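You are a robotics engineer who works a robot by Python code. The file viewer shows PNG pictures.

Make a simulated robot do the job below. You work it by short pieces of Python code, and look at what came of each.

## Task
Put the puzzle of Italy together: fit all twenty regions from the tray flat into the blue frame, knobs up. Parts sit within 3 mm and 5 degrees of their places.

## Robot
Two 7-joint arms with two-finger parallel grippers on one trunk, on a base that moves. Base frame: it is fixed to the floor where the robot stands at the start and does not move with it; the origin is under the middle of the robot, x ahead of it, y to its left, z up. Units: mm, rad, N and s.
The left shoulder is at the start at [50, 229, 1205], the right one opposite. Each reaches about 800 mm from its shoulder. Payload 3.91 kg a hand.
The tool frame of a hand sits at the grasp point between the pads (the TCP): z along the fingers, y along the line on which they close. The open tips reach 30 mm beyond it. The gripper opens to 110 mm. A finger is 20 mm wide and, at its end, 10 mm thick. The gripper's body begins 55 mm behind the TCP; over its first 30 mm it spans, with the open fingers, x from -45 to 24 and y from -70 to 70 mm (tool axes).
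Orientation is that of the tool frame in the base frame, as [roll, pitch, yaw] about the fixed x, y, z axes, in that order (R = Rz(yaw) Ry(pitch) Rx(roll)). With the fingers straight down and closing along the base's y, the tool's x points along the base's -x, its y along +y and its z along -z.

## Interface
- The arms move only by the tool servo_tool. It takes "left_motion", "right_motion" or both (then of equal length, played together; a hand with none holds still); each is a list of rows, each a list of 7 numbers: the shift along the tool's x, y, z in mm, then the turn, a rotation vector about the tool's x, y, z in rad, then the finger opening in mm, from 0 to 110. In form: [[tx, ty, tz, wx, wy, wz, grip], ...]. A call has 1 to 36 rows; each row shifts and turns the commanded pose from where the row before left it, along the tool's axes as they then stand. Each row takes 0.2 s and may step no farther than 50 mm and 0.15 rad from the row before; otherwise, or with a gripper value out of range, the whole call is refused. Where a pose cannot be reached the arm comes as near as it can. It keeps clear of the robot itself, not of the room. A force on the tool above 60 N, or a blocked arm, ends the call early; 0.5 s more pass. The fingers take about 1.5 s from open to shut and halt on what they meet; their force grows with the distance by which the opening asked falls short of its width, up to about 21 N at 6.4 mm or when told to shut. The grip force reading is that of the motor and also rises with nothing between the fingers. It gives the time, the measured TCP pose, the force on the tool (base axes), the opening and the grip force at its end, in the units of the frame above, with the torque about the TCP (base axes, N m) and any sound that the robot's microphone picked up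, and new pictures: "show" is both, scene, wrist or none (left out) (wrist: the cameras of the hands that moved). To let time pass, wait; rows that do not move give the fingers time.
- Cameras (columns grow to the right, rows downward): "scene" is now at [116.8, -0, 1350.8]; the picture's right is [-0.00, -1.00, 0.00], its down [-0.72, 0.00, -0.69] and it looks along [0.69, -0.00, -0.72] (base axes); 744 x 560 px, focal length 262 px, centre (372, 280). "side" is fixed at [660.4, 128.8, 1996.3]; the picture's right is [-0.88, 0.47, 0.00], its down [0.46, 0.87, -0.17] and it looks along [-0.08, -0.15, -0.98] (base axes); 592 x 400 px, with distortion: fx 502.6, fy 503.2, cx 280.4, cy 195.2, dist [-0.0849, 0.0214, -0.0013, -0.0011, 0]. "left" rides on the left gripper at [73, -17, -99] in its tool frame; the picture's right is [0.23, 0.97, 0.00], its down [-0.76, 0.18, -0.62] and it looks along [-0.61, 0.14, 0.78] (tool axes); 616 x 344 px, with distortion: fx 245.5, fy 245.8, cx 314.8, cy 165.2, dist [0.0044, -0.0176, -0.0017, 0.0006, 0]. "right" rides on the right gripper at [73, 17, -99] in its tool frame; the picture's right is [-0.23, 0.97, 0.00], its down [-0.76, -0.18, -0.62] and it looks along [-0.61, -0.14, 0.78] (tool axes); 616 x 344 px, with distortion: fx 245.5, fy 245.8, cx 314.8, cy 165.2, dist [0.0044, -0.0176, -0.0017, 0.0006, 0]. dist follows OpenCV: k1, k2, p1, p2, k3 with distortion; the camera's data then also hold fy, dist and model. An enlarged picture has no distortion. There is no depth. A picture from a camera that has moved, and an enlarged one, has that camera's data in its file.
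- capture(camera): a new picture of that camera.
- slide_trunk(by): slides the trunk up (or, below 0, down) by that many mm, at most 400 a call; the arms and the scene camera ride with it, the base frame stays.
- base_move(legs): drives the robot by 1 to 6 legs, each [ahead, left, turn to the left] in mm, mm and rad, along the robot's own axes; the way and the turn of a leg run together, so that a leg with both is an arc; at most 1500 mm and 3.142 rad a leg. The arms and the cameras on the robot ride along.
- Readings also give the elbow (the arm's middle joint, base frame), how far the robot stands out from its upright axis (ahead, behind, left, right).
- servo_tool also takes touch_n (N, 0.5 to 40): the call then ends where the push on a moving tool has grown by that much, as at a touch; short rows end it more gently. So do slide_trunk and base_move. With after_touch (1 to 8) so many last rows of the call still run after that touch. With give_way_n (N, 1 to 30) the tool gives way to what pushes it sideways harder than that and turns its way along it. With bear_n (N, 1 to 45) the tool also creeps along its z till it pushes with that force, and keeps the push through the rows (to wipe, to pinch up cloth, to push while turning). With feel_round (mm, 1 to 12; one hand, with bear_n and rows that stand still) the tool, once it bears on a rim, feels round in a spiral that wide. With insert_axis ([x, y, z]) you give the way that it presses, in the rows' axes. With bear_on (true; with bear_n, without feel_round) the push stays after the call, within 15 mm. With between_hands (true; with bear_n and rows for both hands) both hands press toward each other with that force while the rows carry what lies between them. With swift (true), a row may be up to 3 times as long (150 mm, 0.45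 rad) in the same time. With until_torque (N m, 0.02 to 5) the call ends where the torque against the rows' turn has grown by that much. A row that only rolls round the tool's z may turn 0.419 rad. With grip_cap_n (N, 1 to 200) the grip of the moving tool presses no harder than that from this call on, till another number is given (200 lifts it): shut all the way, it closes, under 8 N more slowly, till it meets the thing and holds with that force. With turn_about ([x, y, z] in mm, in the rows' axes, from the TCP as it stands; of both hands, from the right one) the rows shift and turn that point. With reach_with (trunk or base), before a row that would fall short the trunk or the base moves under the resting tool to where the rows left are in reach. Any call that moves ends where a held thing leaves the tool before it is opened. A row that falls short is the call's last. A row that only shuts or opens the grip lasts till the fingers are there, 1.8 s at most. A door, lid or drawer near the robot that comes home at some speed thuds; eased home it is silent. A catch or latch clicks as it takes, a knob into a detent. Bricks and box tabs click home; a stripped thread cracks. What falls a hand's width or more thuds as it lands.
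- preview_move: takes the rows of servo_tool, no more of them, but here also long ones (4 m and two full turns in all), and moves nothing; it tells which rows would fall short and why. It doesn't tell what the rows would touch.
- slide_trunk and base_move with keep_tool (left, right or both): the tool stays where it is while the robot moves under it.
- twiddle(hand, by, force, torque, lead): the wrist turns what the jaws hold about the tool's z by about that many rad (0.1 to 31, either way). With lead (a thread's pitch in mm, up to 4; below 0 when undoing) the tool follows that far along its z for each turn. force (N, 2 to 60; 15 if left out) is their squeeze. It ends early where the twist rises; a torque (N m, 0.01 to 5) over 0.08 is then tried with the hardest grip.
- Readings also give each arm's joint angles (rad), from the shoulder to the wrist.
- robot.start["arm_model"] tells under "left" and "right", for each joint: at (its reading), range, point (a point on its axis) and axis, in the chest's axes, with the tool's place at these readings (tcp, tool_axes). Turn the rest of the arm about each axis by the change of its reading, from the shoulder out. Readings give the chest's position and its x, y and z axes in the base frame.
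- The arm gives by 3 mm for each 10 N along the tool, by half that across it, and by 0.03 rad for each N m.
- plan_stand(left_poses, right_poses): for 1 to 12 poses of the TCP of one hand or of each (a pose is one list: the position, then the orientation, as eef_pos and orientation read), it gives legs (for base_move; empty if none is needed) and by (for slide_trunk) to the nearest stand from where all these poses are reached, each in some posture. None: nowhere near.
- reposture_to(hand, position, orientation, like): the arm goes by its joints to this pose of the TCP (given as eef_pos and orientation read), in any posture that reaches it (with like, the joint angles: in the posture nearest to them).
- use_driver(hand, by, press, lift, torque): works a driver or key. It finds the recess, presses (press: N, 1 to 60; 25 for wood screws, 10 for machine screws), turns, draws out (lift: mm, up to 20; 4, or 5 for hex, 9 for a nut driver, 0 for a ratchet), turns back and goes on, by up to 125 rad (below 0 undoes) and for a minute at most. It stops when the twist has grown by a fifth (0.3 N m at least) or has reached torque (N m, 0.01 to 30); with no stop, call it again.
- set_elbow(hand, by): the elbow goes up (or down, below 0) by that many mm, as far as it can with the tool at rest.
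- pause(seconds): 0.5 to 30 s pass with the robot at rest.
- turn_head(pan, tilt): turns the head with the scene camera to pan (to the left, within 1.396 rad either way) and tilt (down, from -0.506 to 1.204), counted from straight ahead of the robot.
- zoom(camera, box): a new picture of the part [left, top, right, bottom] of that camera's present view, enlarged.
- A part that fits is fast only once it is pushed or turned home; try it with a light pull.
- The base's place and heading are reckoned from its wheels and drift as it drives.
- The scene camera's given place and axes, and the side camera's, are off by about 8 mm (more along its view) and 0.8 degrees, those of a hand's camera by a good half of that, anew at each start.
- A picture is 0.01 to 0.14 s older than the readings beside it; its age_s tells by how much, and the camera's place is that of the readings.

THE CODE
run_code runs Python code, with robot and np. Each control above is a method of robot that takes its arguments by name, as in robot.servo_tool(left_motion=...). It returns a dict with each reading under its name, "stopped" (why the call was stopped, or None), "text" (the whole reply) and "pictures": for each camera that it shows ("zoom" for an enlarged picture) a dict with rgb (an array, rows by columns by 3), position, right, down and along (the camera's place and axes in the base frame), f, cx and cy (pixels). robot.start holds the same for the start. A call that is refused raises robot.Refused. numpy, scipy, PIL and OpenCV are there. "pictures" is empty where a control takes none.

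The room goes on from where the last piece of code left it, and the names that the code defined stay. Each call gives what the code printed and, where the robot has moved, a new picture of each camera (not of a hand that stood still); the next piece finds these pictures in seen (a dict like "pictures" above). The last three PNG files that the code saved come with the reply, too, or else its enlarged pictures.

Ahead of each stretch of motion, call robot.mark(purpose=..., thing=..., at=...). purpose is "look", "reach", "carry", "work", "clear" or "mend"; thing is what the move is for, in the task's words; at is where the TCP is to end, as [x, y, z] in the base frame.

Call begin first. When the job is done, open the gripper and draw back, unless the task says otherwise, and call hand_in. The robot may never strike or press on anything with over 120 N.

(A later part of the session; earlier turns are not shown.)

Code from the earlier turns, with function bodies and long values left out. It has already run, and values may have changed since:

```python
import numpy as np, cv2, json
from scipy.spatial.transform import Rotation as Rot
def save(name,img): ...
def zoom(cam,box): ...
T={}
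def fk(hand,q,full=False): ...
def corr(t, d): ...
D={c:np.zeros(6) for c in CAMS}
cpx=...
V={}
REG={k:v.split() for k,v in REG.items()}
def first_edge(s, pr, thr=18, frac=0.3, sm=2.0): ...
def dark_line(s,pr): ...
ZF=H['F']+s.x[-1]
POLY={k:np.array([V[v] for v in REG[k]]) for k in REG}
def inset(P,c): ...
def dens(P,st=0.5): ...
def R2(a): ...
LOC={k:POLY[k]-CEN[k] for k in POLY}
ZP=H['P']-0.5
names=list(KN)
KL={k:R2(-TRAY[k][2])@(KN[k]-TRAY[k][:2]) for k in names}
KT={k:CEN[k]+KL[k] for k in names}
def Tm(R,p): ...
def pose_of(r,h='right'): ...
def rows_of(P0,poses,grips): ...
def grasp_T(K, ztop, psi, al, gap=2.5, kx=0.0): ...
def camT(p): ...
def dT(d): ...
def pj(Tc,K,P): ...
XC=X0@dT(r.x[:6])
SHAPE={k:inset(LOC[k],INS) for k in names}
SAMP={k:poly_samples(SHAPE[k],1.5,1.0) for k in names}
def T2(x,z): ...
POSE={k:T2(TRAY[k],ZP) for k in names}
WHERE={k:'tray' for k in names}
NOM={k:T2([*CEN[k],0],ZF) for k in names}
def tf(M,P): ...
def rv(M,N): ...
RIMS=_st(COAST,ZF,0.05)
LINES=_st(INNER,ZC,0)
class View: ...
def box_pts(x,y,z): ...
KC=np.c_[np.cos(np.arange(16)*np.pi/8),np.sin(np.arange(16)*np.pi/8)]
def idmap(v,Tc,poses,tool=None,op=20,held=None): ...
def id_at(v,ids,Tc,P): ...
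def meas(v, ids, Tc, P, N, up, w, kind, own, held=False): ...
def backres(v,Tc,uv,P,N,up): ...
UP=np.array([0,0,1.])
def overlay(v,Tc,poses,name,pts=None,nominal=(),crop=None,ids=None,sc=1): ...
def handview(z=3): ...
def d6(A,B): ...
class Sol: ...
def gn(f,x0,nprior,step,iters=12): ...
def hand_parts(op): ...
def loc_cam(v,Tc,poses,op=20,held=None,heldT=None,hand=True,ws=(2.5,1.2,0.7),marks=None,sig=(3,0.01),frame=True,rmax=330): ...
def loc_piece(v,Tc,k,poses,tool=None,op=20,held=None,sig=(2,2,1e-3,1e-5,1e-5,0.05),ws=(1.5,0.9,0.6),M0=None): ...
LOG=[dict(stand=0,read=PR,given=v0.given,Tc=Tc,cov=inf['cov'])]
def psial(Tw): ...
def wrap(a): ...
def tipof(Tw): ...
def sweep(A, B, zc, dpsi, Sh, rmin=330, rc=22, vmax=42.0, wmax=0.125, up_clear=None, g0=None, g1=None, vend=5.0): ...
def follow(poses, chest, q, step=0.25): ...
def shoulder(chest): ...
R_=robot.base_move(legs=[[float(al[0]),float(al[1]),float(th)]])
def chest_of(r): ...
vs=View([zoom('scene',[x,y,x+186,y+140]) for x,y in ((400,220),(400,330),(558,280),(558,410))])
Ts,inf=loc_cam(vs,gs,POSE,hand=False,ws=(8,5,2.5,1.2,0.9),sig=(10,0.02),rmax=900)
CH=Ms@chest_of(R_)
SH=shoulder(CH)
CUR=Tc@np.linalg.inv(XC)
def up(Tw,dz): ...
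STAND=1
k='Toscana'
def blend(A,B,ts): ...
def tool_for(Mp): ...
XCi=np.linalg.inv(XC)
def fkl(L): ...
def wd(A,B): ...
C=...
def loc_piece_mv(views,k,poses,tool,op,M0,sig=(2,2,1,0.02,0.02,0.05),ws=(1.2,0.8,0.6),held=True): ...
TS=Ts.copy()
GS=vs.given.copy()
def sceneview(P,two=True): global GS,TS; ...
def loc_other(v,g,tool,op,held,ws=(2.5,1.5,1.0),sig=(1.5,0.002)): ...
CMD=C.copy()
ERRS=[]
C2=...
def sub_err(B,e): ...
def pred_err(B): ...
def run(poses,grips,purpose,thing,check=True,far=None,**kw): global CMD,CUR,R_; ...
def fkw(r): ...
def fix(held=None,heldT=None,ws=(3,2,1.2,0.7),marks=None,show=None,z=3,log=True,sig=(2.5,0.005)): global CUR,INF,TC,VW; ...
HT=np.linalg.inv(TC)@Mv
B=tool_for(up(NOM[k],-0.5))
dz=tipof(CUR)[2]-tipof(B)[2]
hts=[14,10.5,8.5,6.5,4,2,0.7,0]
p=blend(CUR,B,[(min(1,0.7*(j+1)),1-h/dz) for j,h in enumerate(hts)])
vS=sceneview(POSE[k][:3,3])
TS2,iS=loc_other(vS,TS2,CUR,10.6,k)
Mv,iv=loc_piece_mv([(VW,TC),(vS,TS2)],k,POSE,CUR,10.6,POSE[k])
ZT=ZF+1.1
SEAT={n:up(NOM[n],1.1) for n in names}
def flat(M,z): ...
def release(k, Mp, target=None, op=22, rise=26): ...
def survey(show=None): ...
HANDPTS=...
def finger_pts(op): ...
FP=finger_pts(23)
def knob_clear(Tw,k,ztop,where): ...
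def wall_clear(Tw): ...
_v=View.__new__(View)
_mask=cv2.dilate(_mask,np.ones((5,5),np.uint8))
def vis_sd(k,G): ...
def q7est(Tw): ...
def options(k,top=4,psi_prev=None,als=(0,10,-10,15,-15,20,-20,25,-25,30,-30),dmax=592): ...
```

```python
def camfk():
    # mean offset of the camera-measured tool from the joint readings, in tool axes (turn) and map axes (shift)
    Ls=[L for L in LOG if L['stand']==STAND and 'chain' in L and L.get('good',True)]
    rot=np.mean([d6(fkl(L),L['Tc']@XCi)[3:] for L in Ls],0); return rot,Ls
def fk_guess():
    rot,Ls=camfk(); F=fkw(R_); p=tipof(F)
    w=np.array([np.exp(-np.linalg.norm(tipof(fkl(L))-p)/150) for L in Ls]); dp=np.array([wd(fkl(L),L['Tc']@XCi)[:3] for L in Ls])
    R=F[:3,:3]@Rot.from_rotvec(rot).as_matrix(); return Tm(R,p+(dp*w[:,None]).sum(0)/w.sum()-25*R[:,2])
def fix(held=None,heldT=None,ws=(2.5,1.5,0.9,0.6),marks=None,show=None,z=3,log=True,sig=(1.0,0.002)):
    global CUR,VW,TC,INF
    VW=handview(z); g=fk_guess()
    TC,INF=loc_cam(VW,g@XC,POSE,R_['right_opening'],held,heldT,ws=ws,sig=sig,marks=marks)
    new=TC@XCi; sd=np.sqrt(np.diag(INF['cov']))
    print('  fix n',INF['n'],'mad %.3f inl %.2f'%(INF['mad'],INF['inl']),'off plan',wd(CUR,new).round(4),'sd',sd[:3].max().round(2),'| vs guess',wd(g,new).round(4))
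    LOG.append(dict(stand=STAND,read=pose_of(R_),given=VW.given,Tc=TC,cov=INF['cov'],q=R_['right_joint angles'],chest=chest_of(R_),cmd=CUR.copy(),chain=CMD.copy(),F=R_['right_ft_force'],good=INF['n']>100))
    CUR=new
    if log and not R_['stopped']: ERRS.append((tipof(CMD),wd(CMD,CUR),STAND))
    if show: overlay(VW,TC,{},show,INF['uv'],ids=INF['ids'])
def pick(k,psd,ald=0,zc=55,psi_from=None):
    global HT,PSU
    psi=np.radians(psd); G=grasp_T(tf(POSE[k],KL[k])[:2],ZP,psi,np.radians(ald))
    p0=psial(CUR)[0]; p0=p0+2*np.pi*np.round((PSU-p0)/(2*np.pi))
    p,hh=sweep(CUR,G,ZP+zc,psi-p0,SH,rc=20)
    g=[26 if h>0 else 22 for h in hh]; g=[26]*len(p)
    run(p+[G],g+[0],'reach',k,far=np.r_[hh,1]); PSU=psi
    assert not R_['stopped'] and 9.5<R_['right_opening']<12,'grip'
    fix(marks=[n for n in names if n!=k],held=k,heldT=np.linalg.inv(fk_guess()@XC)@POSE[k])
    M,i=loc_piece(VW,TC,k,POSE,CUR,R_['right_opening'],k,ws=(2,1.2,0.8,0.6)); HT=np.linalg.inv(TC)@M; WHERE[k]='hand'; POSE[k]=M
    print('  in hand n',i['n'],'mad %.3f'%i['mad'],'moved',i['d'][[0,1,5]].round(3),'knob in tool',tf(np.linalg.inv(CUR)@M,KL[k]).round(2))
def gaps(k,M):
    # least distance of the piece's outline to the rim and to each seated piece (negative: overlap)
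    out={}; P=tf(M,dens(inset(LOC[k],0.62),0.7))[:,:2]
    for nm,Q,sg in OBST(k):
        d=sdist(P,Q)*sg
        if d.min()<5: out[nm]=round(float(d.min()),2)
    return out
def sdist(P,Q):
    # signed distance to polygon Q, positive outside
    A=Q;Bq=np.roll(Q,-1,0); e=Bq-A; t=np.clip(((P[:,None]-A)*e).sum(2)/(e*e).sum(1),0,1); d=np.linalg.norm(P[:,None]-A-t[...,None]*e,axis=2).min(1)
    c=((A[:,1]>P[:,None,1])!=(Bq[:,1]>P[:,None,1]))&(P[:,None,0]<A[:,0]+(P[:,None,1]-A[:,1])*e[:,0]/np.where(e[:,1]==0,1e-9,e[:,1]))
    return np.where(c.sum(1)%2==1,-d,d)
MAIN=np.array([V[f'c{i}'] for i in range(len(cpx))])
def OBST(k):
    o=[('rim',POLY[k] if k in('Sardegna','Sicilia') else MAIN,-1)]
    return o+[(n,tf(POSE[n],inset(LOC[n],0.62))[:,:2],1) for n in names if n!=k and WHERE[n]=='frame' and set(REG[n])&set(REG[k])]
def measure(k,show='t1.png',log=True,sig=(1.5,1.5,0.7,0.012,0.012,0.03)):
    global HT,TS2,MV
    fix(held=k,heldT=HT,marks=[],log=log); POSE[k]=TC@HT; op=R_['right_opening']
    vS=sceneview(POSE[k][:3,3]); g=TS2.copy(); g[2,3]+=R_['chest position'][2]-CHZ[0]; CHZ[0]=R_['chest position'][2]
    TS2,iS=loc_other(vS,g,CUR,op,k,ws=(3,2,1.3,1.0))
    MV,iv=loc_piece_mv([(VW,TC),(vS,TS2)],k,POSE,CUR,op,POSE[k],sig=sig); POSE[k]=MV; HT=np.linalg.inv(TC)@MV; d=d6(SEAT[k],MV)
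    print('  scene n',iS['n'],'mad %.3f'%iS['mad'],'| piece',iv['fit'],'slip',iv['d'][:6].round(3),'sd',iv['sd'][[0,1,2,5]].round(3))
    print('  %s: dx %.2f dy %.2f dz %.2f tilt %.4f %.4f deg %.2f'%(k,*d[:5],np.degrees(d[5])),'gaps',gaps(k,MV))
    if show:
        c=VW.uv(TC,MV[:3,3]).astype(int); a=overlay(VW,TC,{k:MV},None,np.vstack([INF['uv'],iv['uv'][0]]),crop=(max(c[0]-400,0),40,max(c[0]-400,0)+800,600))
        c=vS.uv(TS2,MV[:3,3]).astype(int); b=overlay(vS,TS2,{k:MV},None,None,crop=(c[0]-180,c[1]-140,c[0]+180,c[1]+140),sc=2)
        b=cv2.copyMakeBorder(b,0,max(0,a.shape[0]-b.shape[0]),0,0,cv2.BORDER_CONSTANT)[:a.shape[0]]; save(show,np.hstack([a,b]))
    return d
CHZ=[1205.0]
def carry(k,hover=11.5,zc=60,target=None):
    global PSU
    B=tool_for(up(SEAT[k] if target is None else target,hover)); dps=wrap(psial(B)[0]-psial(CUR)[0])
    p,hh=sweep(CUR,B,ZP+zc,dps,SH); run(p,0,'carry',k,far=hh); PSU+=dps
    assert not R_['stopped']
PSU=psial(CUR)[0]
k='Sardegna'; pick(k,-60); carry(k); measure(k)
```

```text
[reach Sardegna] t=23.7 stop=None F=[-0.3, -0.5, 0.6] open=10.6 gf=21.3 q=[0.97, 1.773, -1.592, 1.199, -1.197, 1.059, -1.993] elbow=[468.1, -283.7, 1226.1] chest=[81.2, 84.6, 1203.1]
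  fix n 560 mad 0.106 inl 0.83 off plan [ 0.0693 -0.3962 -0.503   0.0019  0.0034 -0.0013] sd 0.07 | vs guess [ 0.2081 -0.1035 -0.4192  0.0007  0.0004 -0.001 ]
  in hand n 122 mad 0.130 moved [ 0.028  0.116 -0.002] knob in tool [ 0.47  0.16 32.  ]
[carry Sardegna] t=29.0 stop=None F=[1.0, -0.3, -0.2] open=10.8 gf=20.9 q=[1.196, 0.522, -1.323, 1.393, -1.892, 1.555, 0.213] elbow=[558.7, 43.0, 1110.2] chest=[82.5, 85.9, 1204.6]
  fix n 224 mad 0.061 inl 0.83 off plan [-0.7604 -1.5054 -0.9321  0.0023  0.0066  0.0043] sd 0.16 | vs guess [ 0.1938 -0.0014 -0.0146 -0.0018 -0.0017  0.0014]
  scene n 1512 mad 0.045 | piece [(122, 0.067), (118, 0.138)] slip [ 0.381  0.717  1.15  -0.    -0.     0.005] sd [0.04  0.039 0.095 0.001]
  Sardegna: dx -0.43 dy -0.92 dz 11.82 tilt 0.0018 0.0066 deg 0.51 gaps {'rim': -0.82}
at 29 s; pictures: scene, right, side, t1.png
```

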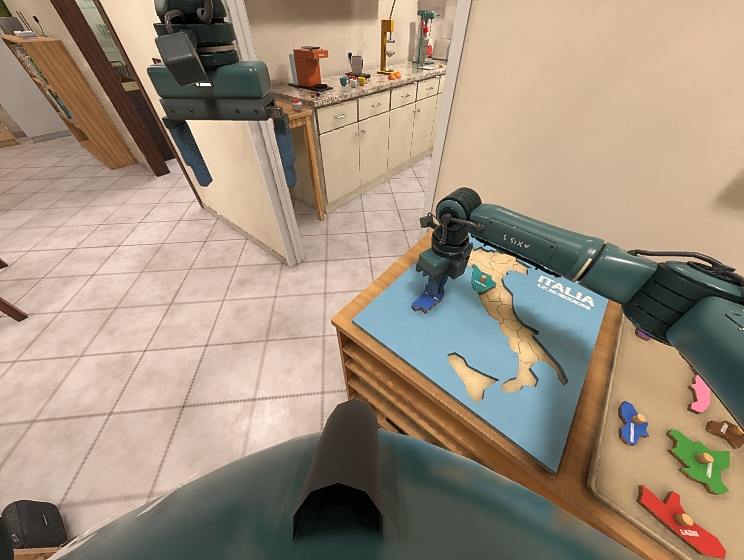

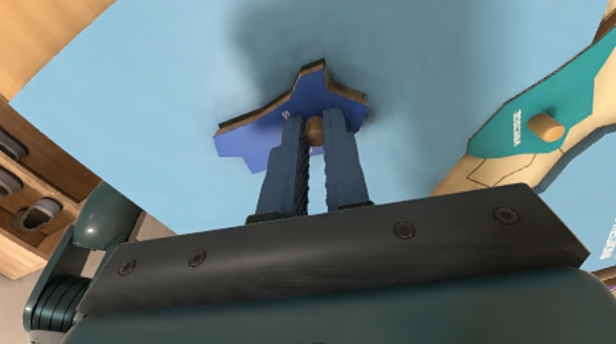

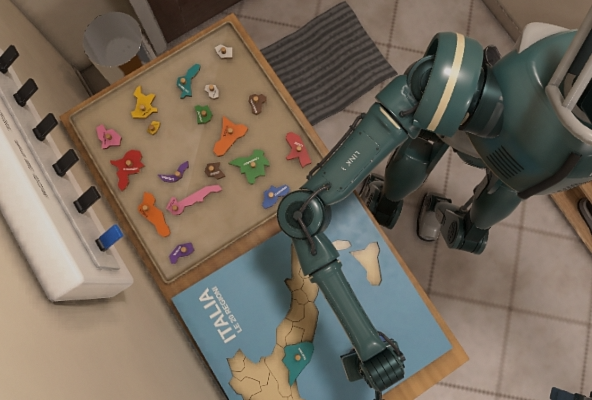

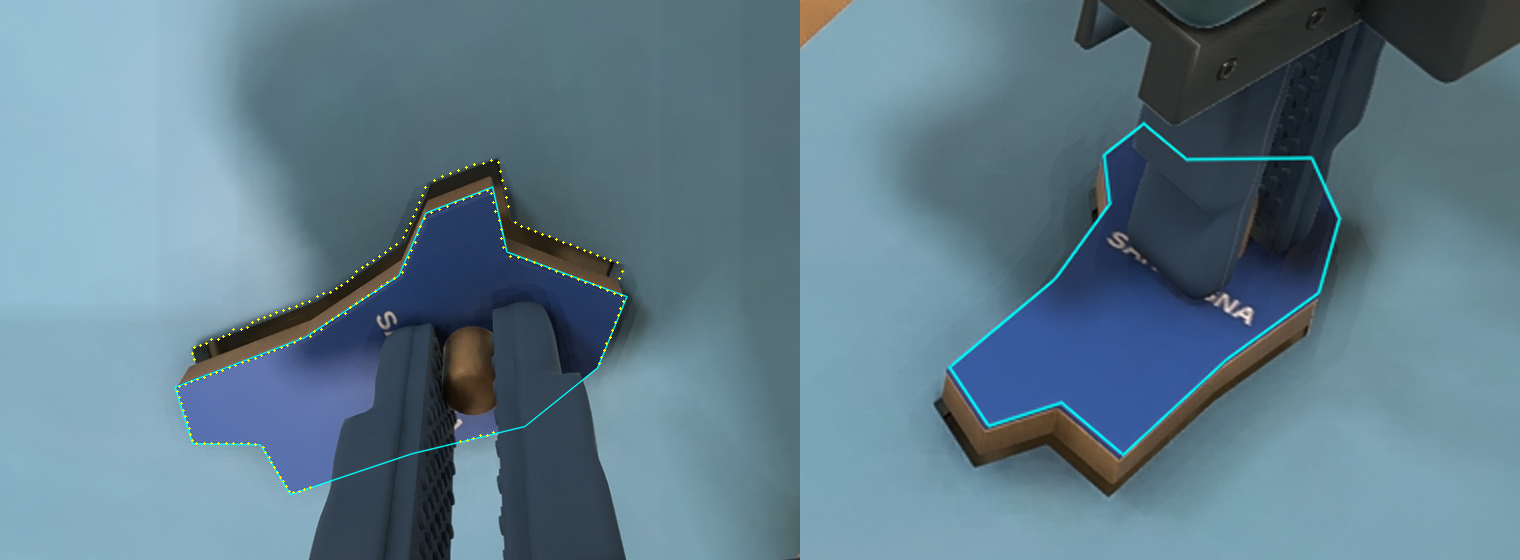

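```python
print(R_['text'])
TSIDE=camT(corr(T['side'][0],D['side']))
def sideview(boxes): return View([zoom('side',b) for b in boxes])
TRAYBOX=[[x,y,x+99,y+67] for x,y in ((85,110),(85,165),(140,220),(130,55),(130,110),(160,165),(200,25),(200,80),(215,125),(225,165))]
vT=sideview(TRAYBOX)
overlay(vT,TSIDE,{n:POSE[n] for n in names if WHERE[n]=='tray'},'t1.png')
```

```text
time_s: 29.0
left_eef_pos: [305.3, 540.2, 1198.2]
left_orientation: [3.141, 0.0, -2.363]
left_ft_force: [0.4, -0.3, 0.4]
left_moment: [0.01, 0.01, 0.02]
left_opening: 109.9
left_grip_force: 0.1
left_joint angles: [2.318, 0.536, -2.084, 1.518, -0.944, 1.545, -2.335]
left_elbow: [5.0, 533.0, 1384.9]
right_eef_pos: [566.9, 345.0, 911.3]
right_orientation: [-3.134, -0.008, 1.397]
right_ft_force: [1.0, -0.3, -0.2]
right_moment: [0.02, -0.02, 0.0]
right_opening: 10.8
right_grip_force: 20.9
right_joint angles: [1.196, 0.522, -1.323, 1.393, -1.892, 1.555, 0.213]
right_elbow: [558.7, 43.0, 1110.2]
right joints allow a turn about the tool's z of: [3.142, -3.142]
trunk travel left (down, up): [-425.0, 78.0]
robot x, y, heading: [83.4, 85.8, 0.775]
stands out: [622.0, 295.0, 446.0, 436.0]
chest position: [82.5, 85.9, 1204.6]
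chest axes: [[0.7121, 0.7021, 0.0], [-0.7021, 0.7121, 0.0], [0.0, 0.0, 1.0]]
head pan, tilt: [0.0, 0.808]
at 29 s; pictures: t1.png
```

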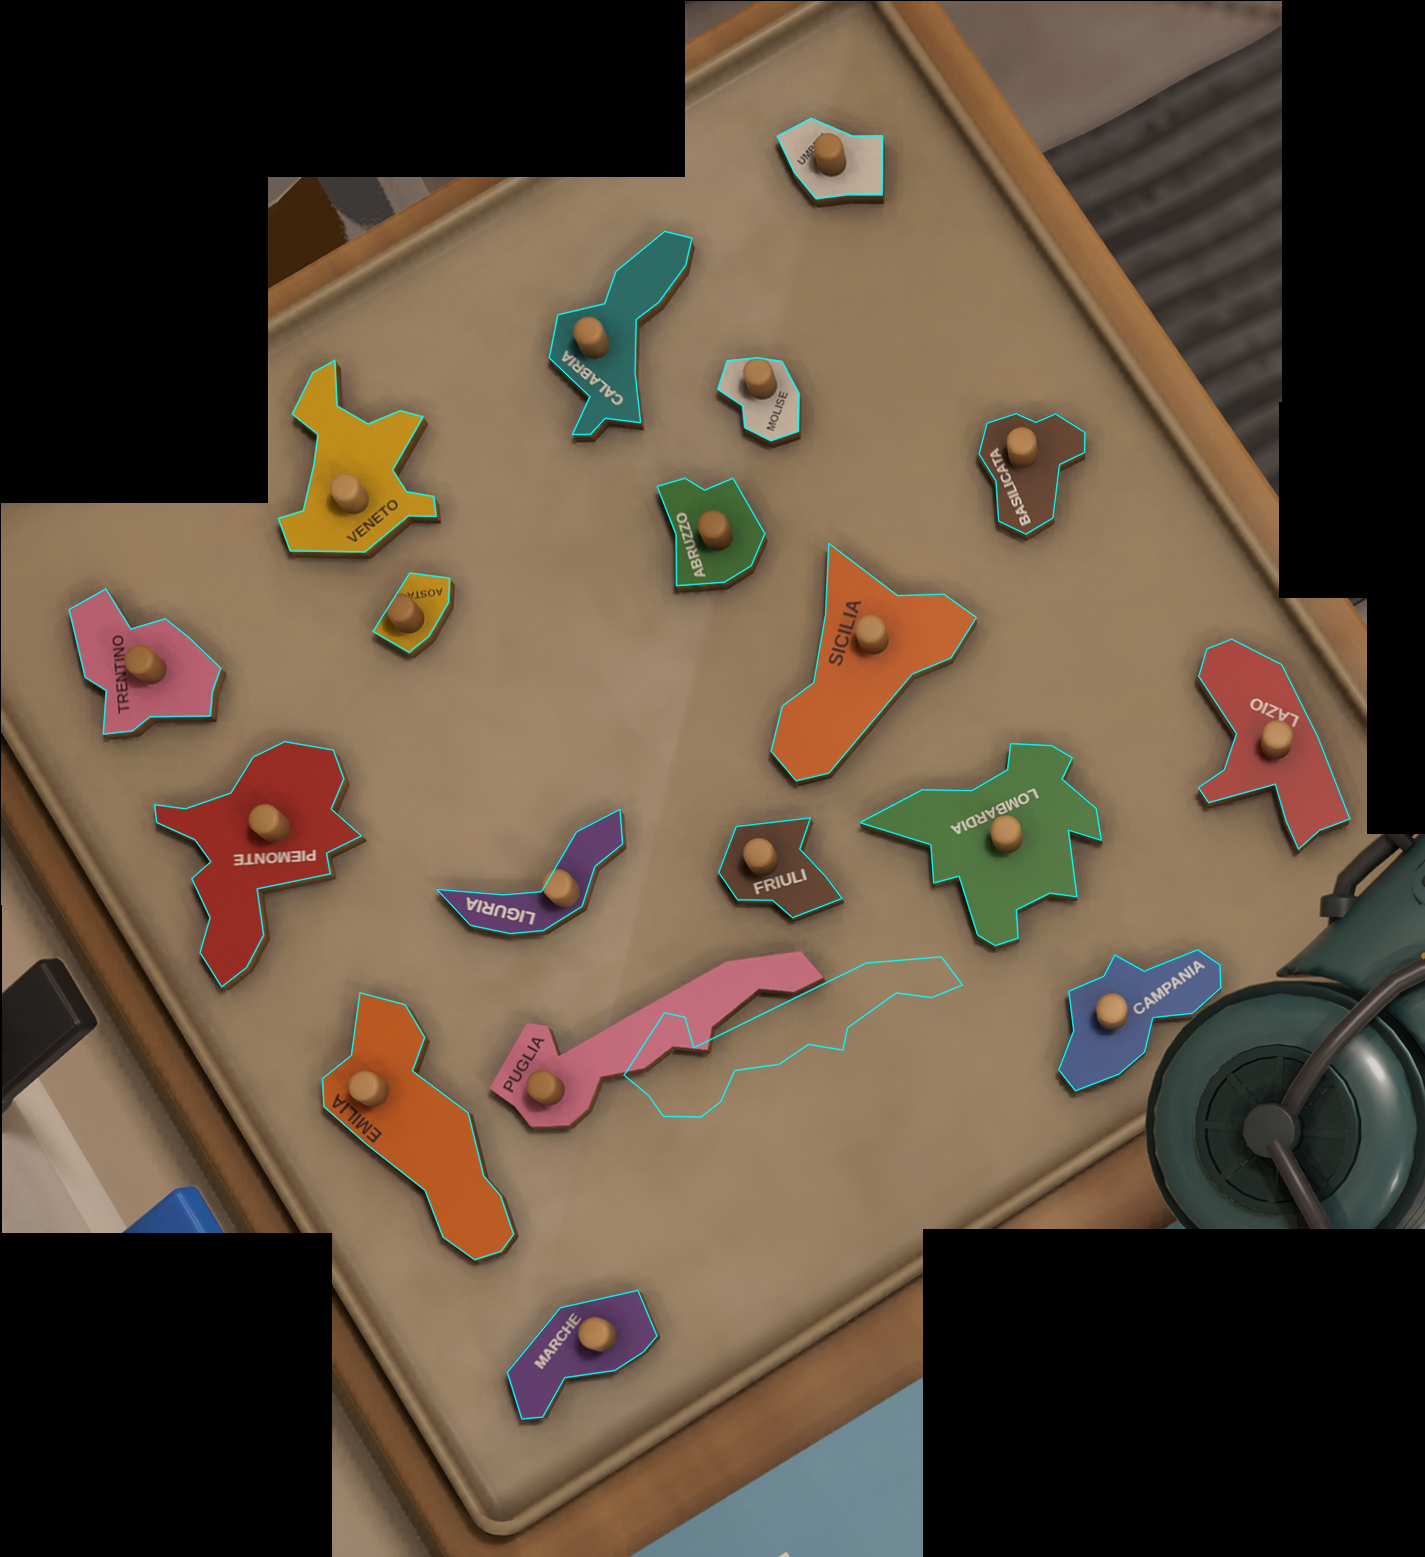

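```python
def refind(k,v,Tc,guess):
    POSE[k]=guess
    M,i=loc_piece(v,Tc,k,POSE,None,20,None,sig=(8,8,1e-3,1e-5,1e-5,0.2),ws=(5,3.5,2.5,1.5,1.0)); POSE[k]=M; print(k,i['n'],round(i['mad'],3),M[:2,3].round(2),np.degrees(np.arctan2(M[1,0],M[0,0])).round(2))
def vhit(v,Tc,uv,z):
    d=Tc[:3,:3]@np.r_[(np.array(uv)+0.5-v.K[1:])/v.K[0],1]; return Tc[:3,3]+d*(z-Tc[2,3])/d[2]
a0,a1,b0,b1=[vhit(vT,TSIDE,uv,ZP)[:2] for uv in ((625,1075),(962,985),(490,1093),(823,977))]
da=np.arctan2(*(b1-b0)[::-1])-np.arctan2(*(a1-a0)[::-1]); Mg=T2([*(b0-R2(da)@a0),da],0)@POSE['Puglia']
refind('Puglia',vT,TSIDE,Mg)
vS=sceneview(POSE[k][:3,3]); TS2,iS=loc_other(vS,TS2,CUR,10.8,k)
for nm,vv in (('hand',[(VW,TC)]),('scene',[(vS,TS2)]),('both',[(VW,TC),(vS,TS2)])):
    Mx,iv=loc_piece_mv(vv,k,POSE,CUR,10.8,POSE[k],sig=(3,3,3,0.08,0.08,0.05)); print(nm,iv['fit'],d6(SEAT[k],Mx).round(4),iv['d'][6:].round(2),iv['sd'].round(3),tf(np.linalg.inv(CUR)@Mx,KL[k]).round(2))
overlay(VW,TC,{k:Mx},'t1.png',np.vstack([INF['uv'],iv['uv'][0]]),nominal=names)
c=vS.uv(TS2,Mx[:3,3]).astype(int); overlay(vS,TS2,{k:Mx},'t2.png',np.vstack([iS['uv'],iv['uv'][1]]),crop=(c[0]-160,c[1]-130,c[0]+160,c[1]+130),sc=4)
print([(g,(INF['G']==g).sum(),np.median(np.abs(INF['e'][INF['G']==g])).round(3)) for g in set(INF['G'])])
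```

```text
Puglia 206 0.051 [ 747.52 -132.46] -60.89
hand [(121, 0.065)] [-0.4764 -1.011  11.7617  0.0004  0.0034  0.0104] [1.27] [0.096 0.165 0.324 0.005 0.003 0.002] [ 1.17  0.37 30.86]
scene [(118, 0.031)] [-0.369  -0.5779 10.9567  0.0009  0.0032  0.0021] [0.3] [1.419 0.626 1.698 0.009 0.006 0.002] [ 1.48  0.43 31.66]
both [(122, 0.067), (116, 0.137)] [-0.4142 -0.8935 11.9014  0.0018  0.0054  0.0093] [1.76 0.08] [0.04  0.041 0.098 0.005 0.002 0.001] [ 1.28  0.41 30.75]
[(np.str_('line'), np.int64(52), np.float64(0.038)), (np.str_('rim'), np.int64(172), np.float64(0.067))]
at 29 s; pictures: t1.png, t2.png
```

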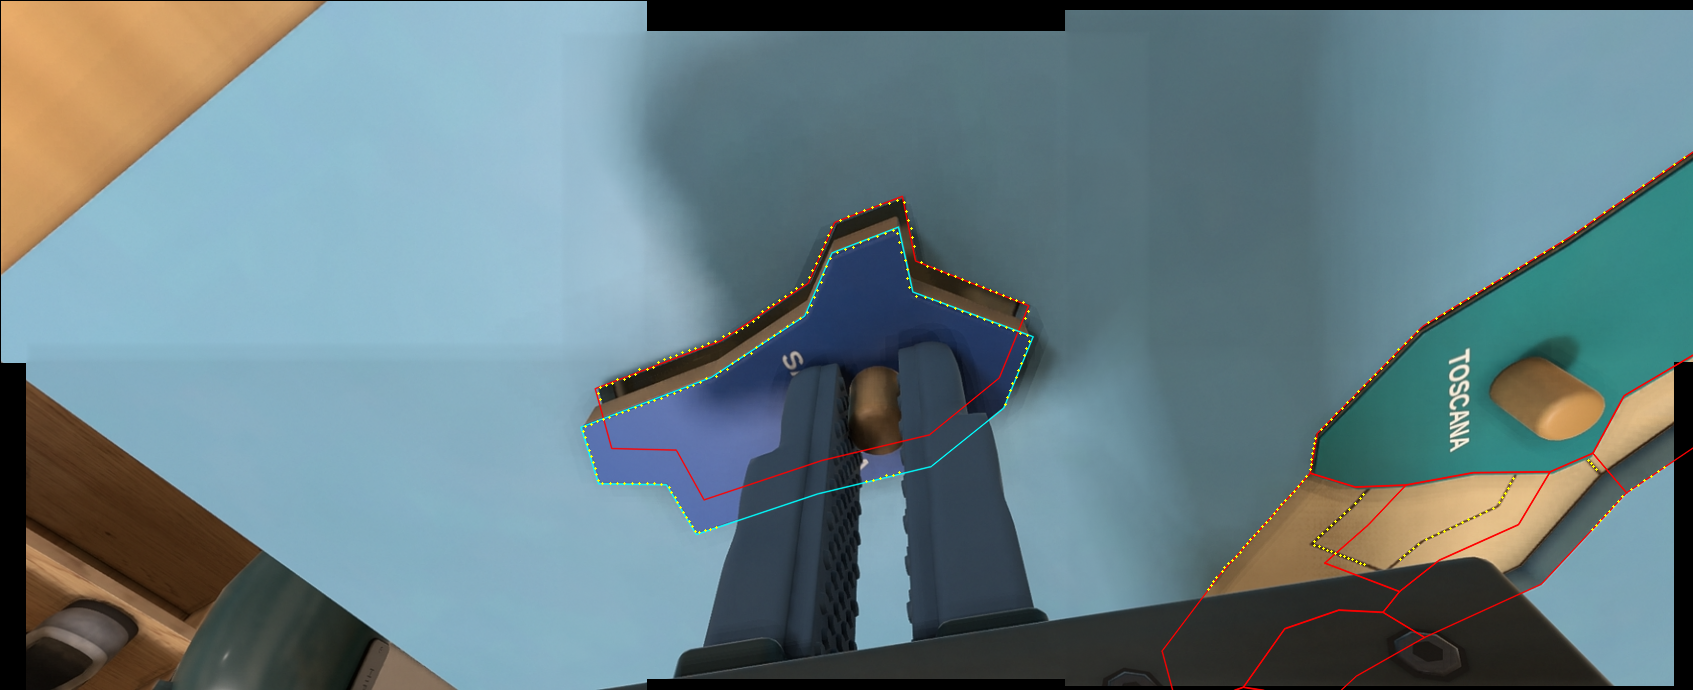

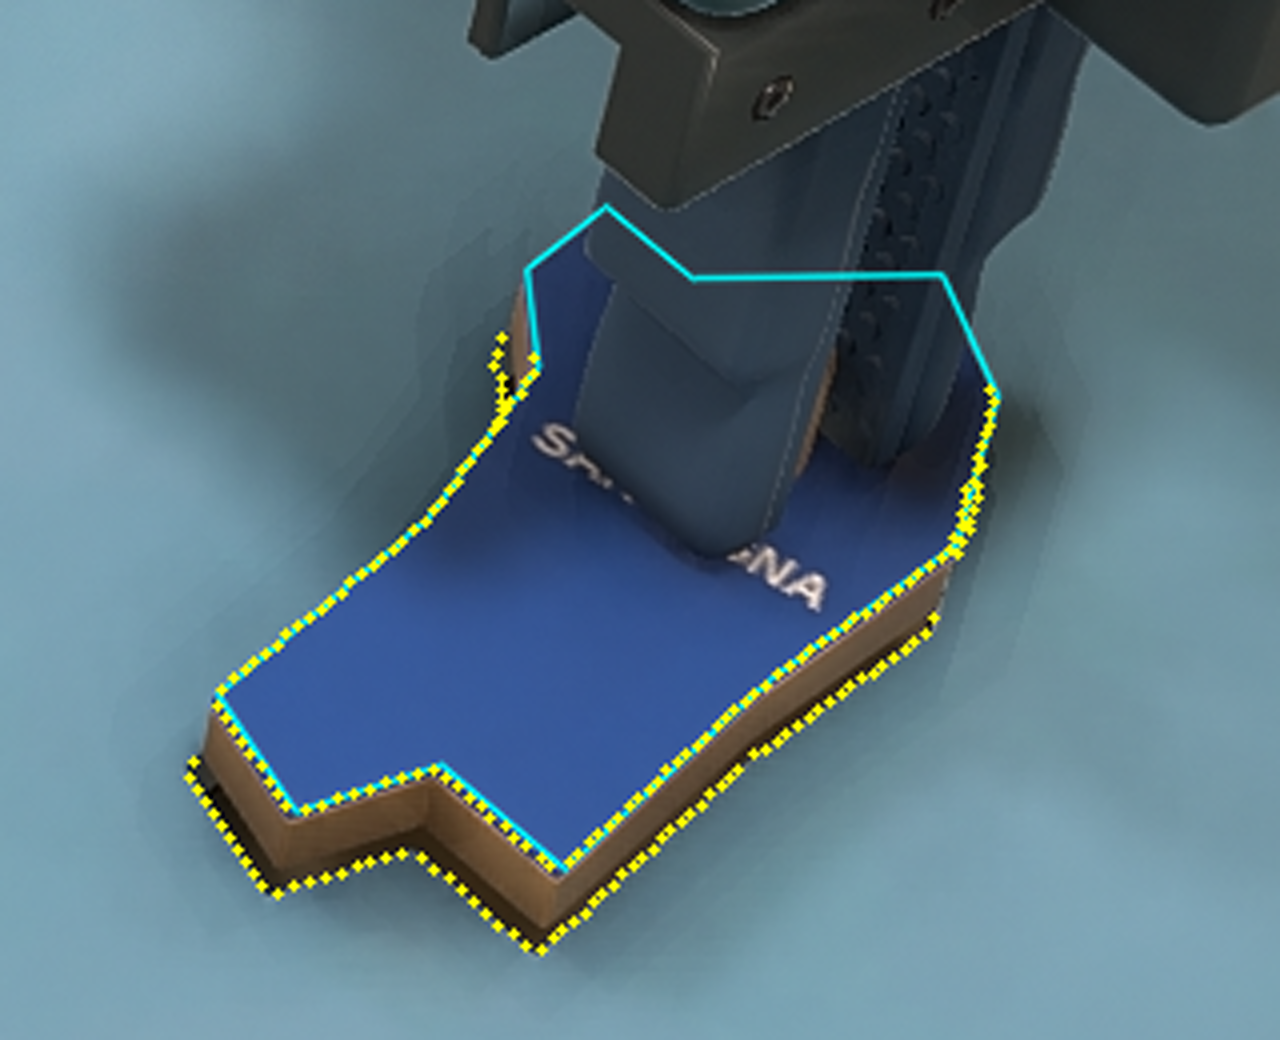

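```python
Ms_,iv=loc_piece_mv([(vS,TS2)],k,POSE,CUR,10.8,POSE[k],sig=(3,3,3,0.08,0.08,0.05))
Mh_,ih=loc_piece(VW,TC,k,{**POSE,k:Ms_},CUR,10.8,k,sig=(2,2,1e-3,1e-5,1e-5,0.05)); print(d6(SEAT[k],Mh_).round(4),ih['mad'],ih['d'][6])
for e in np.unique(ih['E']): m=ih['E']==e; print(e,REG[k][e],m.sum(),ih['e'][m][[0,m.sum()//2,-1]].round(2),ih['uv'][m].mean(0).round())
im=cv2.resize(np.clip(VW.im[170:560,560:1060]*1.5,0,255).astype(np.uint8),None,fx=3.5,fy=3.5,interpolation=cv2.INTER_CUBIC)
uv=(VW.uv(TC,tf(Mh_,SHAPE[k]))-[560,170]+0.5)*3.5-0.5; cv2.polylines(im,[np.round(uv*16).astype(np.int32)],True,(0,255,255),1,cv2.LINE_AA,4); save('t1.png',im)
```

```text
[-0.7782 -1.3631 10.9573  0.0009  0.0032  0.0086] 0.07619950721728802 -0.07095148165313701
0 a12 8 [-0.08 -0.36 -0.3 ] [818. 286.]
1 a11 15 [0.12 0.12 0.06] [756. 347.]
2 a10 20 [ 0.13 -0.29 -0.27] [646. 403.]
3 a9 9 [0.07 0.03 0.02] [590. 455.]
4 a8 9 [-0.05 -0.03 -0.4 ] [633. 483.]
5 a7 10 [-0.38  0.02  0.04] [682. 509.]
6 a6 3 [-0.01 -0.03 -0.02] [705. 530.]
7 a5 6 [0.02 0.02 0.02] [882. 478.]
9 a3 9 [ 0.12  0.07 -0.08] [1018.  370.]
10 a2 16 [ 0.06  0.08 -0.4 ] [972. 315.]
11 a1 7 [ 0.02  0.   -0.28] [904. 261.]
12 a0 8 [-0.05 -0.05 -0.5 ] [864. 242.]
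at 29 s; pictures: t1.png
```

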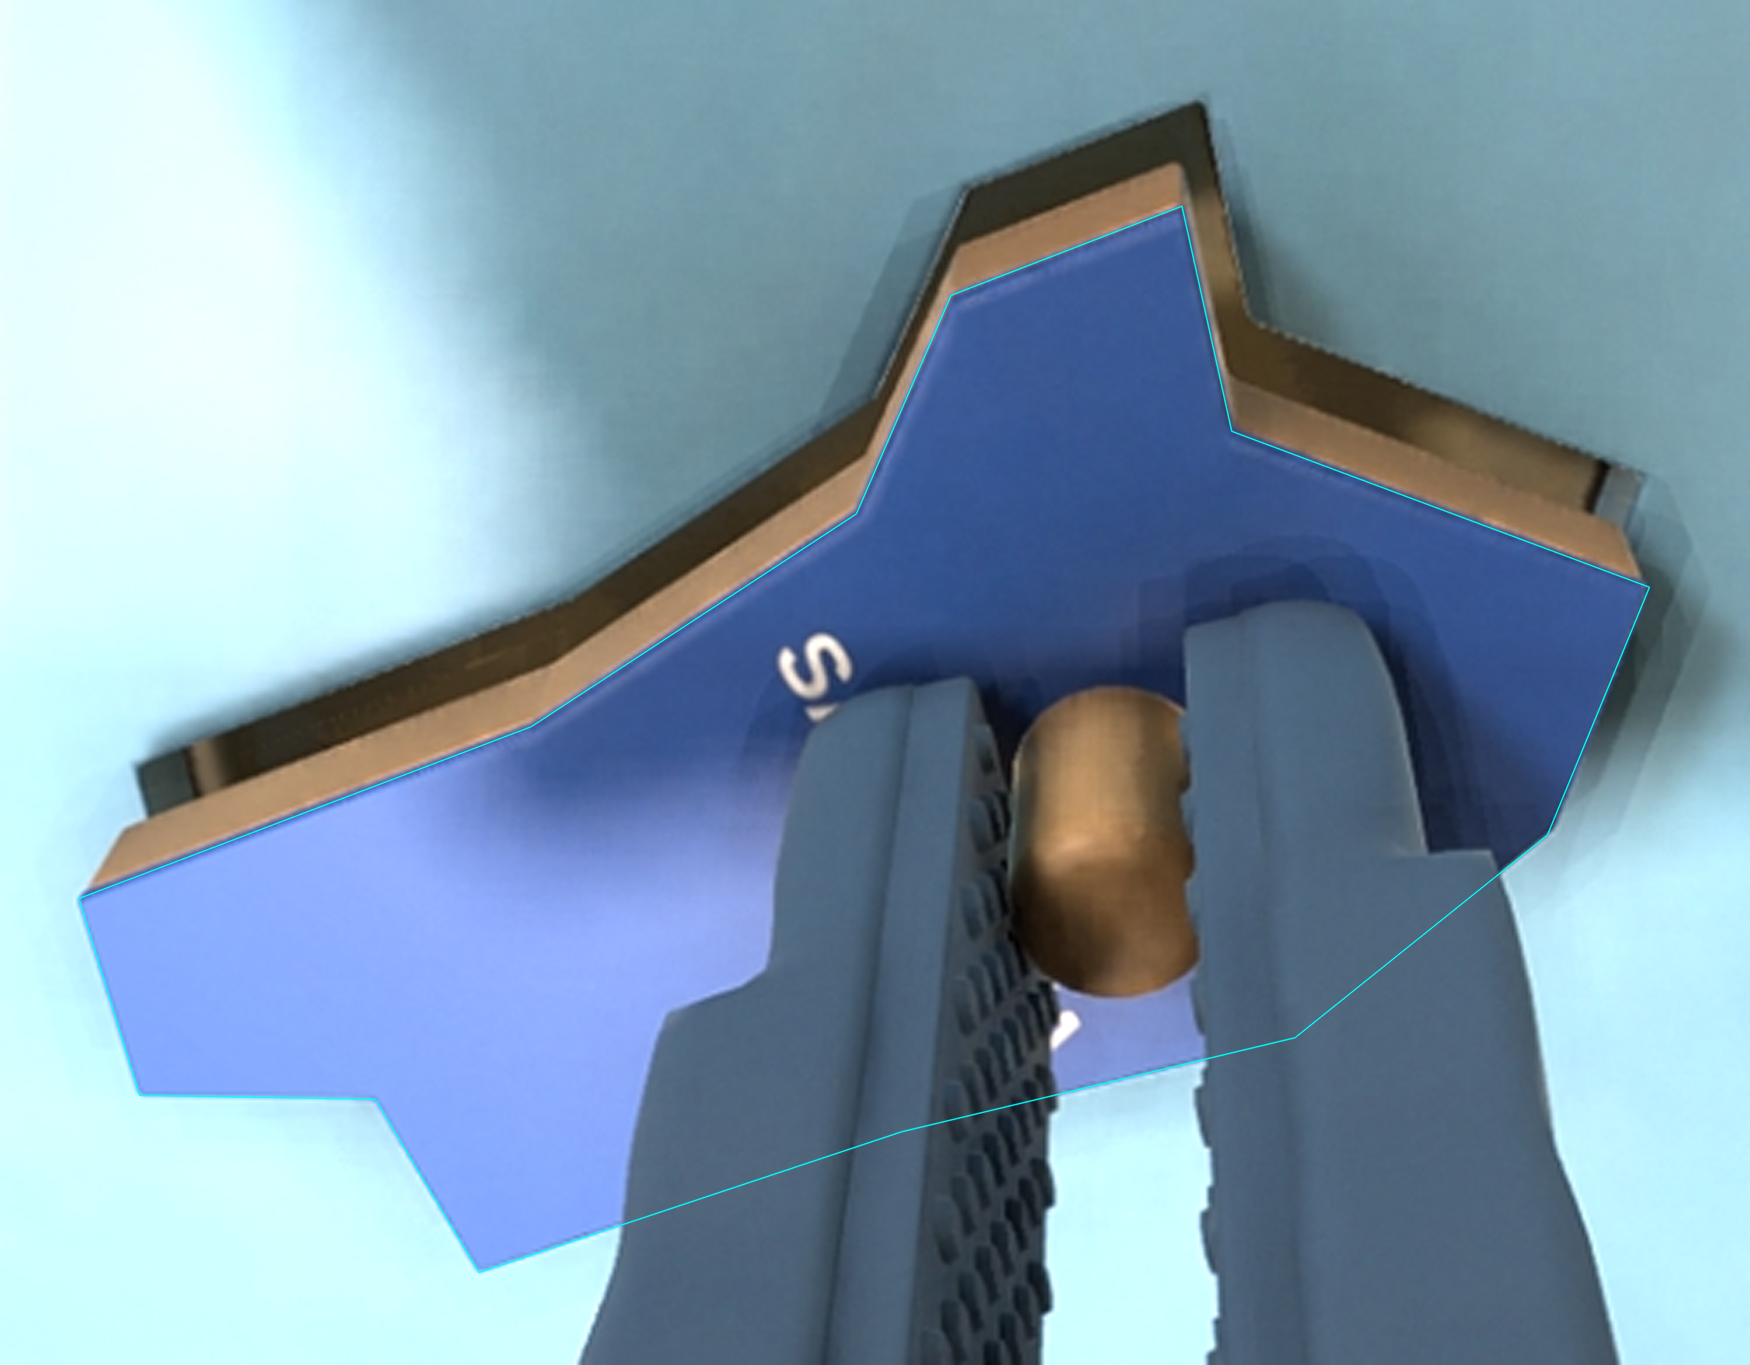

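```python
TP=[0.35]
def meas(v,ids,Tc,P,N,up,w,kind,own,held=False):
    pin=id_at(v,ids,Tc,P-N*min(w,1.0)); pin2=id_at(v,ids,Tc,P-N*w); pout=id_at(v,ids,Tc,P+N*w); p0=id_at(v,ids,Tc,P+N*0.1)
    lim=200 if held else 199
    ok=(pin==own)&(pin2==own)&(pout<lim)&(p0<lim)
    if kind=='line': ok&=(pout==2)
    i=np.where(ok)[0]
    if len(i)==0: return i,np.zeros((0,2))
    Pi,Ni=P[i],N[i]; ds=max(0.04,w/30); s=np.arange(-w-0.25,w+0.25+1e-9,ds); Tn=np.cross(up,Ni); a=np.linspace(-0.5,0.5,5); sh=np.zeros(len(i))
    if kind=='piece':
        c=Tc[:3,3]-Pi; sh=np.clip((c*Ni).sum(1)/(c@up),0,None)*TP[0]; Pi=Pi+sh[:,None]*Ni
    pr=v.at(Tc,Pi[:,None,None]+s[None,:,None,None]*Ni[:,None,None]+a[None,None,:,None]*Tn[:,None,None]).mean(2)
    if kind=='line': d=dark_line(s,pr)
    else:
        d=first_edge(s,pr,thr=14,frac=0.5 if kind=='piece' else 0.35,sm=max(1.5,0.13/ds))
        if kind=='rim': d[~(pr[:,0,2]>pr[:,0,0]+5)]=np.nan
    m=np.isfinite(d); i=i[m]
    return i,v.uv(Tc,P[i]+d[m,None]*N[i])
for tp_ in (0,0.35,0.7):
    TP[0]=tp_; POSE[k]=Ms_
    TC,INF=loc_cam(VW,fk_guess()@XC,POSE,10.8,k,HT,ws=(1.5,0.9,0.6),sig=(1.0,0.002),marks=[]); TS2,iS=loc_other(vS,TS2,CUR,10.8,k)
    print(tp_,INF['n'],round(INF['mad'],3),INF['inl'],wd(CUR,TC@XCi).round(4))
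    for nm,vv in (('hand',[(VW,TC)]),('scene',[(vS,TS2)]),('both',[(VW,TC),(vS,TS2)])):
        Mx,iv=loc_piece_mv(vv,k,POSE,CUR,10.8,POSE[k],sig=(3,3,3,0.02,0.02,0.05)); print('  ',nm,iv['fit'],d6(SEAT[k],Mx).round(4),iv['d'][6:].round(2),tf(np.linalg.inv(TC@XCi)@Mx,KL[k]).round(2))
TP[0]=0.35
m=INF['G']=='rim'; print(np.c_[INF['uv'][m].round(),INF['e'][m].round(2)][::5])
```

```text
0 224 0.043 0.90625 [-0.1297  0.499   0.6826  0.0015  0.0011 -0.0007]
   hand [(121, 0.035)] [-0.754  -0.6158 12.0832  0.001   0.0039  0.0086] [0.05] [ 1.01  0.26 31.23]
   scene [(118, 0.072)] [-0.3674 -0.5297 10.3739 -0.0015  0.0179  0.0024] [0.01] [ 1.05  0.65 33.16]
   both [(121, 0.047), (118, 0.095)] [-0.8904 -0.8153 11.6153 -0.0007  0.0078  0.0058] [-0.62  0.13] [ 0.74  0.17 31.76]
0.35 224 0.043 0.90625 [-0.1297  0.499   0.6826  0.0015  0.0011 -0.0007]
   hand [(121, 0.026)] [-0.8284 -0.7201 11.9852  0.0036  0.0035  0.0076] [-0.02] [ 0.88  0.21 31.33]
   scene [(118, 0.081)] [-0.2719 -0.5076 10.3838 -0.0041  0.0203  0.0021] [0.25] [ 1.08  0.74 33.19]
   both [(121, 0.035), (118, 0.092)] [-0.8755 -0.8125 11.7575  0.0011  0.007   0.0055] [-0.13  0.59] [ 0.74  0.18 31.61]
0.7 224 0.043 0.90625 [-0.1297  0.499   0.6826  0.0015  0.0011 -0.0007]
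   hand [(121, 0.028)] [-0.8829 -0.8056 11.945   0.0068  0.003   0.0069] [0.06] [ 0.77  0.17 31.36]
   scene [(118, 0.077)] [-0.1751 -0.4888 10.397  -0.0072  0.0239  0.0017] [0.43] [ 1.11  0.84 33.23]
   both [(121, 0.033), (117, 0.082)] [-0.8465 -0.8011 11.9222  0.0027  0.0066  0.0051] [0.49 1.08] [ 0.75  0.21 31.44]
[[1631.    489.     -0.06]
 [1664.    467.     -0.03]
 [1641.    187.     -0.05]
 [1593.    220.     -0.05]
 [1543.    253.     -0.02]
 [1500.    279.      0.03]
 [1459.    304.      0.05]
 [1416.    331.     -0.02]
 [1386.    362.      0.04]
 [1358.    391.      0.02]
 [1331.    419.      0.05]
 [1313.    448.     -0.18]
 [1592.    529.     -0.07]
 [1613.    506.     -0.02]
 [1298.    486.     -0.  ]
 [1278.    509.      0.04]
 [1258.    531.      0.02]
 [1240.    551.      0.03]
 [1222.    571.      0.03]
 [ 831.    228.     -0.47]
 [ 815.    263.     -0.54]
 [ 792.    292.     -0.57]
 [ 765.    313.      0.03]
 [ 738.    331.      0.04]
 [ 705.    348.      0.05]
 [ 674.    359.      0.07]
 [ 644.    371.      0.04]
 [ 613.    381.     -0.17]
 [1028.    311.     -0.17]
 [ 998.    293.     -0.08]
 [ 964.    280.      0.  ]
 [ 929.    267.      0.11]
 [ 913.    229.     -0.47]
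 [ 890.    203.      0.13]
 [ 849.    216.     -0.34]]
at 29 s; pictures: none, as the robot has not moved
```

```python
def meas(v,ids,Tc,P,N,up,w,kind,own,held=False):
    pin=id_at(v,ids,Tc,P-N*min(w,1.0)); pin2=id_at(v,ids,Tc,P-N*w); pout=id_at(v,ids,Tc,P+N*w); p0=id_at(v,ids,Tc,P+N*0.1)
    lim=200 if held else 199
    ok=(pin==own)&(pin2==own)&(pout<lim)&(p0<lim)
    if kind=='line': ok&=(pout==2)
    i=np.where(ok)[0]
    if len(i)==0: return i,np.zeros((0,2))
    near=Tc[2,3]<1150
    Pi,Ni=P[i],N[i]; ds=max(0.04,w/30); ex=0.25 if near else 0; s=np.arange(-w-ex,w+ex+1e-9,ds); Tn=np.cross(up,Ni); a=np.linspace(-0.5,0.5,5)
    if kind=='piece' and near:
        c=Tc[:3,3]-Pi; Pi=Pi+(np.clip((c*Ni).sum(1)/(c@up),0,None)*TP[0])[:,None]*Ni
    pr=v.at(Tc,Pi[:,None,None]+s[None,:,None,None]*Ni[:,None,None]+a[None,None,:,None]*Tn[:,None,None]).mean(2)
    if kind=='line': d=dark_line(s,pr)
    else:
        d=first_edge(s,pr,thr=14,frac=0.55,sm=max(1.5,0.13/ds)) if near else first_edge(s,pr,thr=14)
        if kind=='rim': d[~(pr[:,0,2]>pr[:,0,0]+5)]=np.nan
    m=np.isfinite(d); i=i[m]
    return i,v.uv(Tc,P[i]+d[m,None]*N[i])
def shift_to(k,target,dz,yaw_min=0.0):
    # tool pose that puts the held piece over 'target' at height dz, with no change of tilt
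    Mf=flat(MV,MV[2,3]); tg=flat(target,SEAT[k][2,3]+dz); return tg@np.linalg.inv(Mf)@CUR
def lower(k,dz,target=None):
    B=shift_to(k,SEAT[k] if target is None else target,dz)
    run(blend(CUR,B,[(0.7,0.3),(1,0.75),(1,1)]),0,'carry',k,check=False)
def insert(k,target=None):
    B=shift_to(k,SEAT[k] if target is None else target,-0.35); dz=tipof(CUR)[2]-tipof(B)[2]
    hts=[h for h in (dz-0.6,12,10,8.3,6.5,4,1.8,0.5,0) if h<dz-0.3]
    run(blend(CUR,B,[(1,1-h/dz) for h in hts]),0,'carry',k,check=False,touch_n=5)
ERRS.pop(); LOG[-1]['good']=False; POSE[k]=Ms_; HT=np.linalg.inv(TC)@Mx
measure(k,show=None)
lower(k,9.2); measure(k,show=None,log=False)
```

```text
fix n 225 mad 0.041 inl 0.96 off plan [-0.1817  0.5774  0.8498  0.0021  0.0013 -0.0006] sd 0.14 | vs guess [ 0.0121  0.576   0.8352  0.0002 -0.0003  0.0008]
  scene n 1549 mad 0.046 | piece [(121, 0.033), (119, 0.05)] slip [-0.108 -0.109 -0.375 -0.     0.     0.   ] sd [0.033 0.035 0.087 0.001]
  Sardegna: dx -1.01 dy -0.84 dz 11.72 tilt 0.0028 0.0070 deg 0.32 gaps {'rim': -0.84}
[carry Sardegna] t=29.9 stop=None F=[0.2, 0.3, 0.0] open=10.8 gf=21.5 q=[1.196, 0.515, -1.326, 1.381, -1.895, 1.553, 0.215] elbow=[560.1, 43.0, 1103.6] chest=[82.5, 85.9, 1204.6]
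  fix n 211 mad 0.045 inl 0.93 off plan [ 0.3058  0.1591  0.0978 -0.0038 -0.0029 -0.0003] sd 0.16 | vs guess [ 0.471  -0.1449 -0.0997 -0.0009 -0.0012  0.0006]
  scene n 1546 mad 0.046 | piece [(121, 0.038), (118, 0.043)] slip [ 0.027 -0.     0.008 -0.     0.001 -0.   ] sd [0.033 0.036 0.088 0.001]
  Sardegna: dx 0.35 dy 0.14 dz 9.26 tilt -0.0015 0.0048 deg -0.04 gaps {'rim': 0.28}
at 30 s; pictures: scene, side, 263_zoom.png, 264_zoom.png, 265_zoom.png
```

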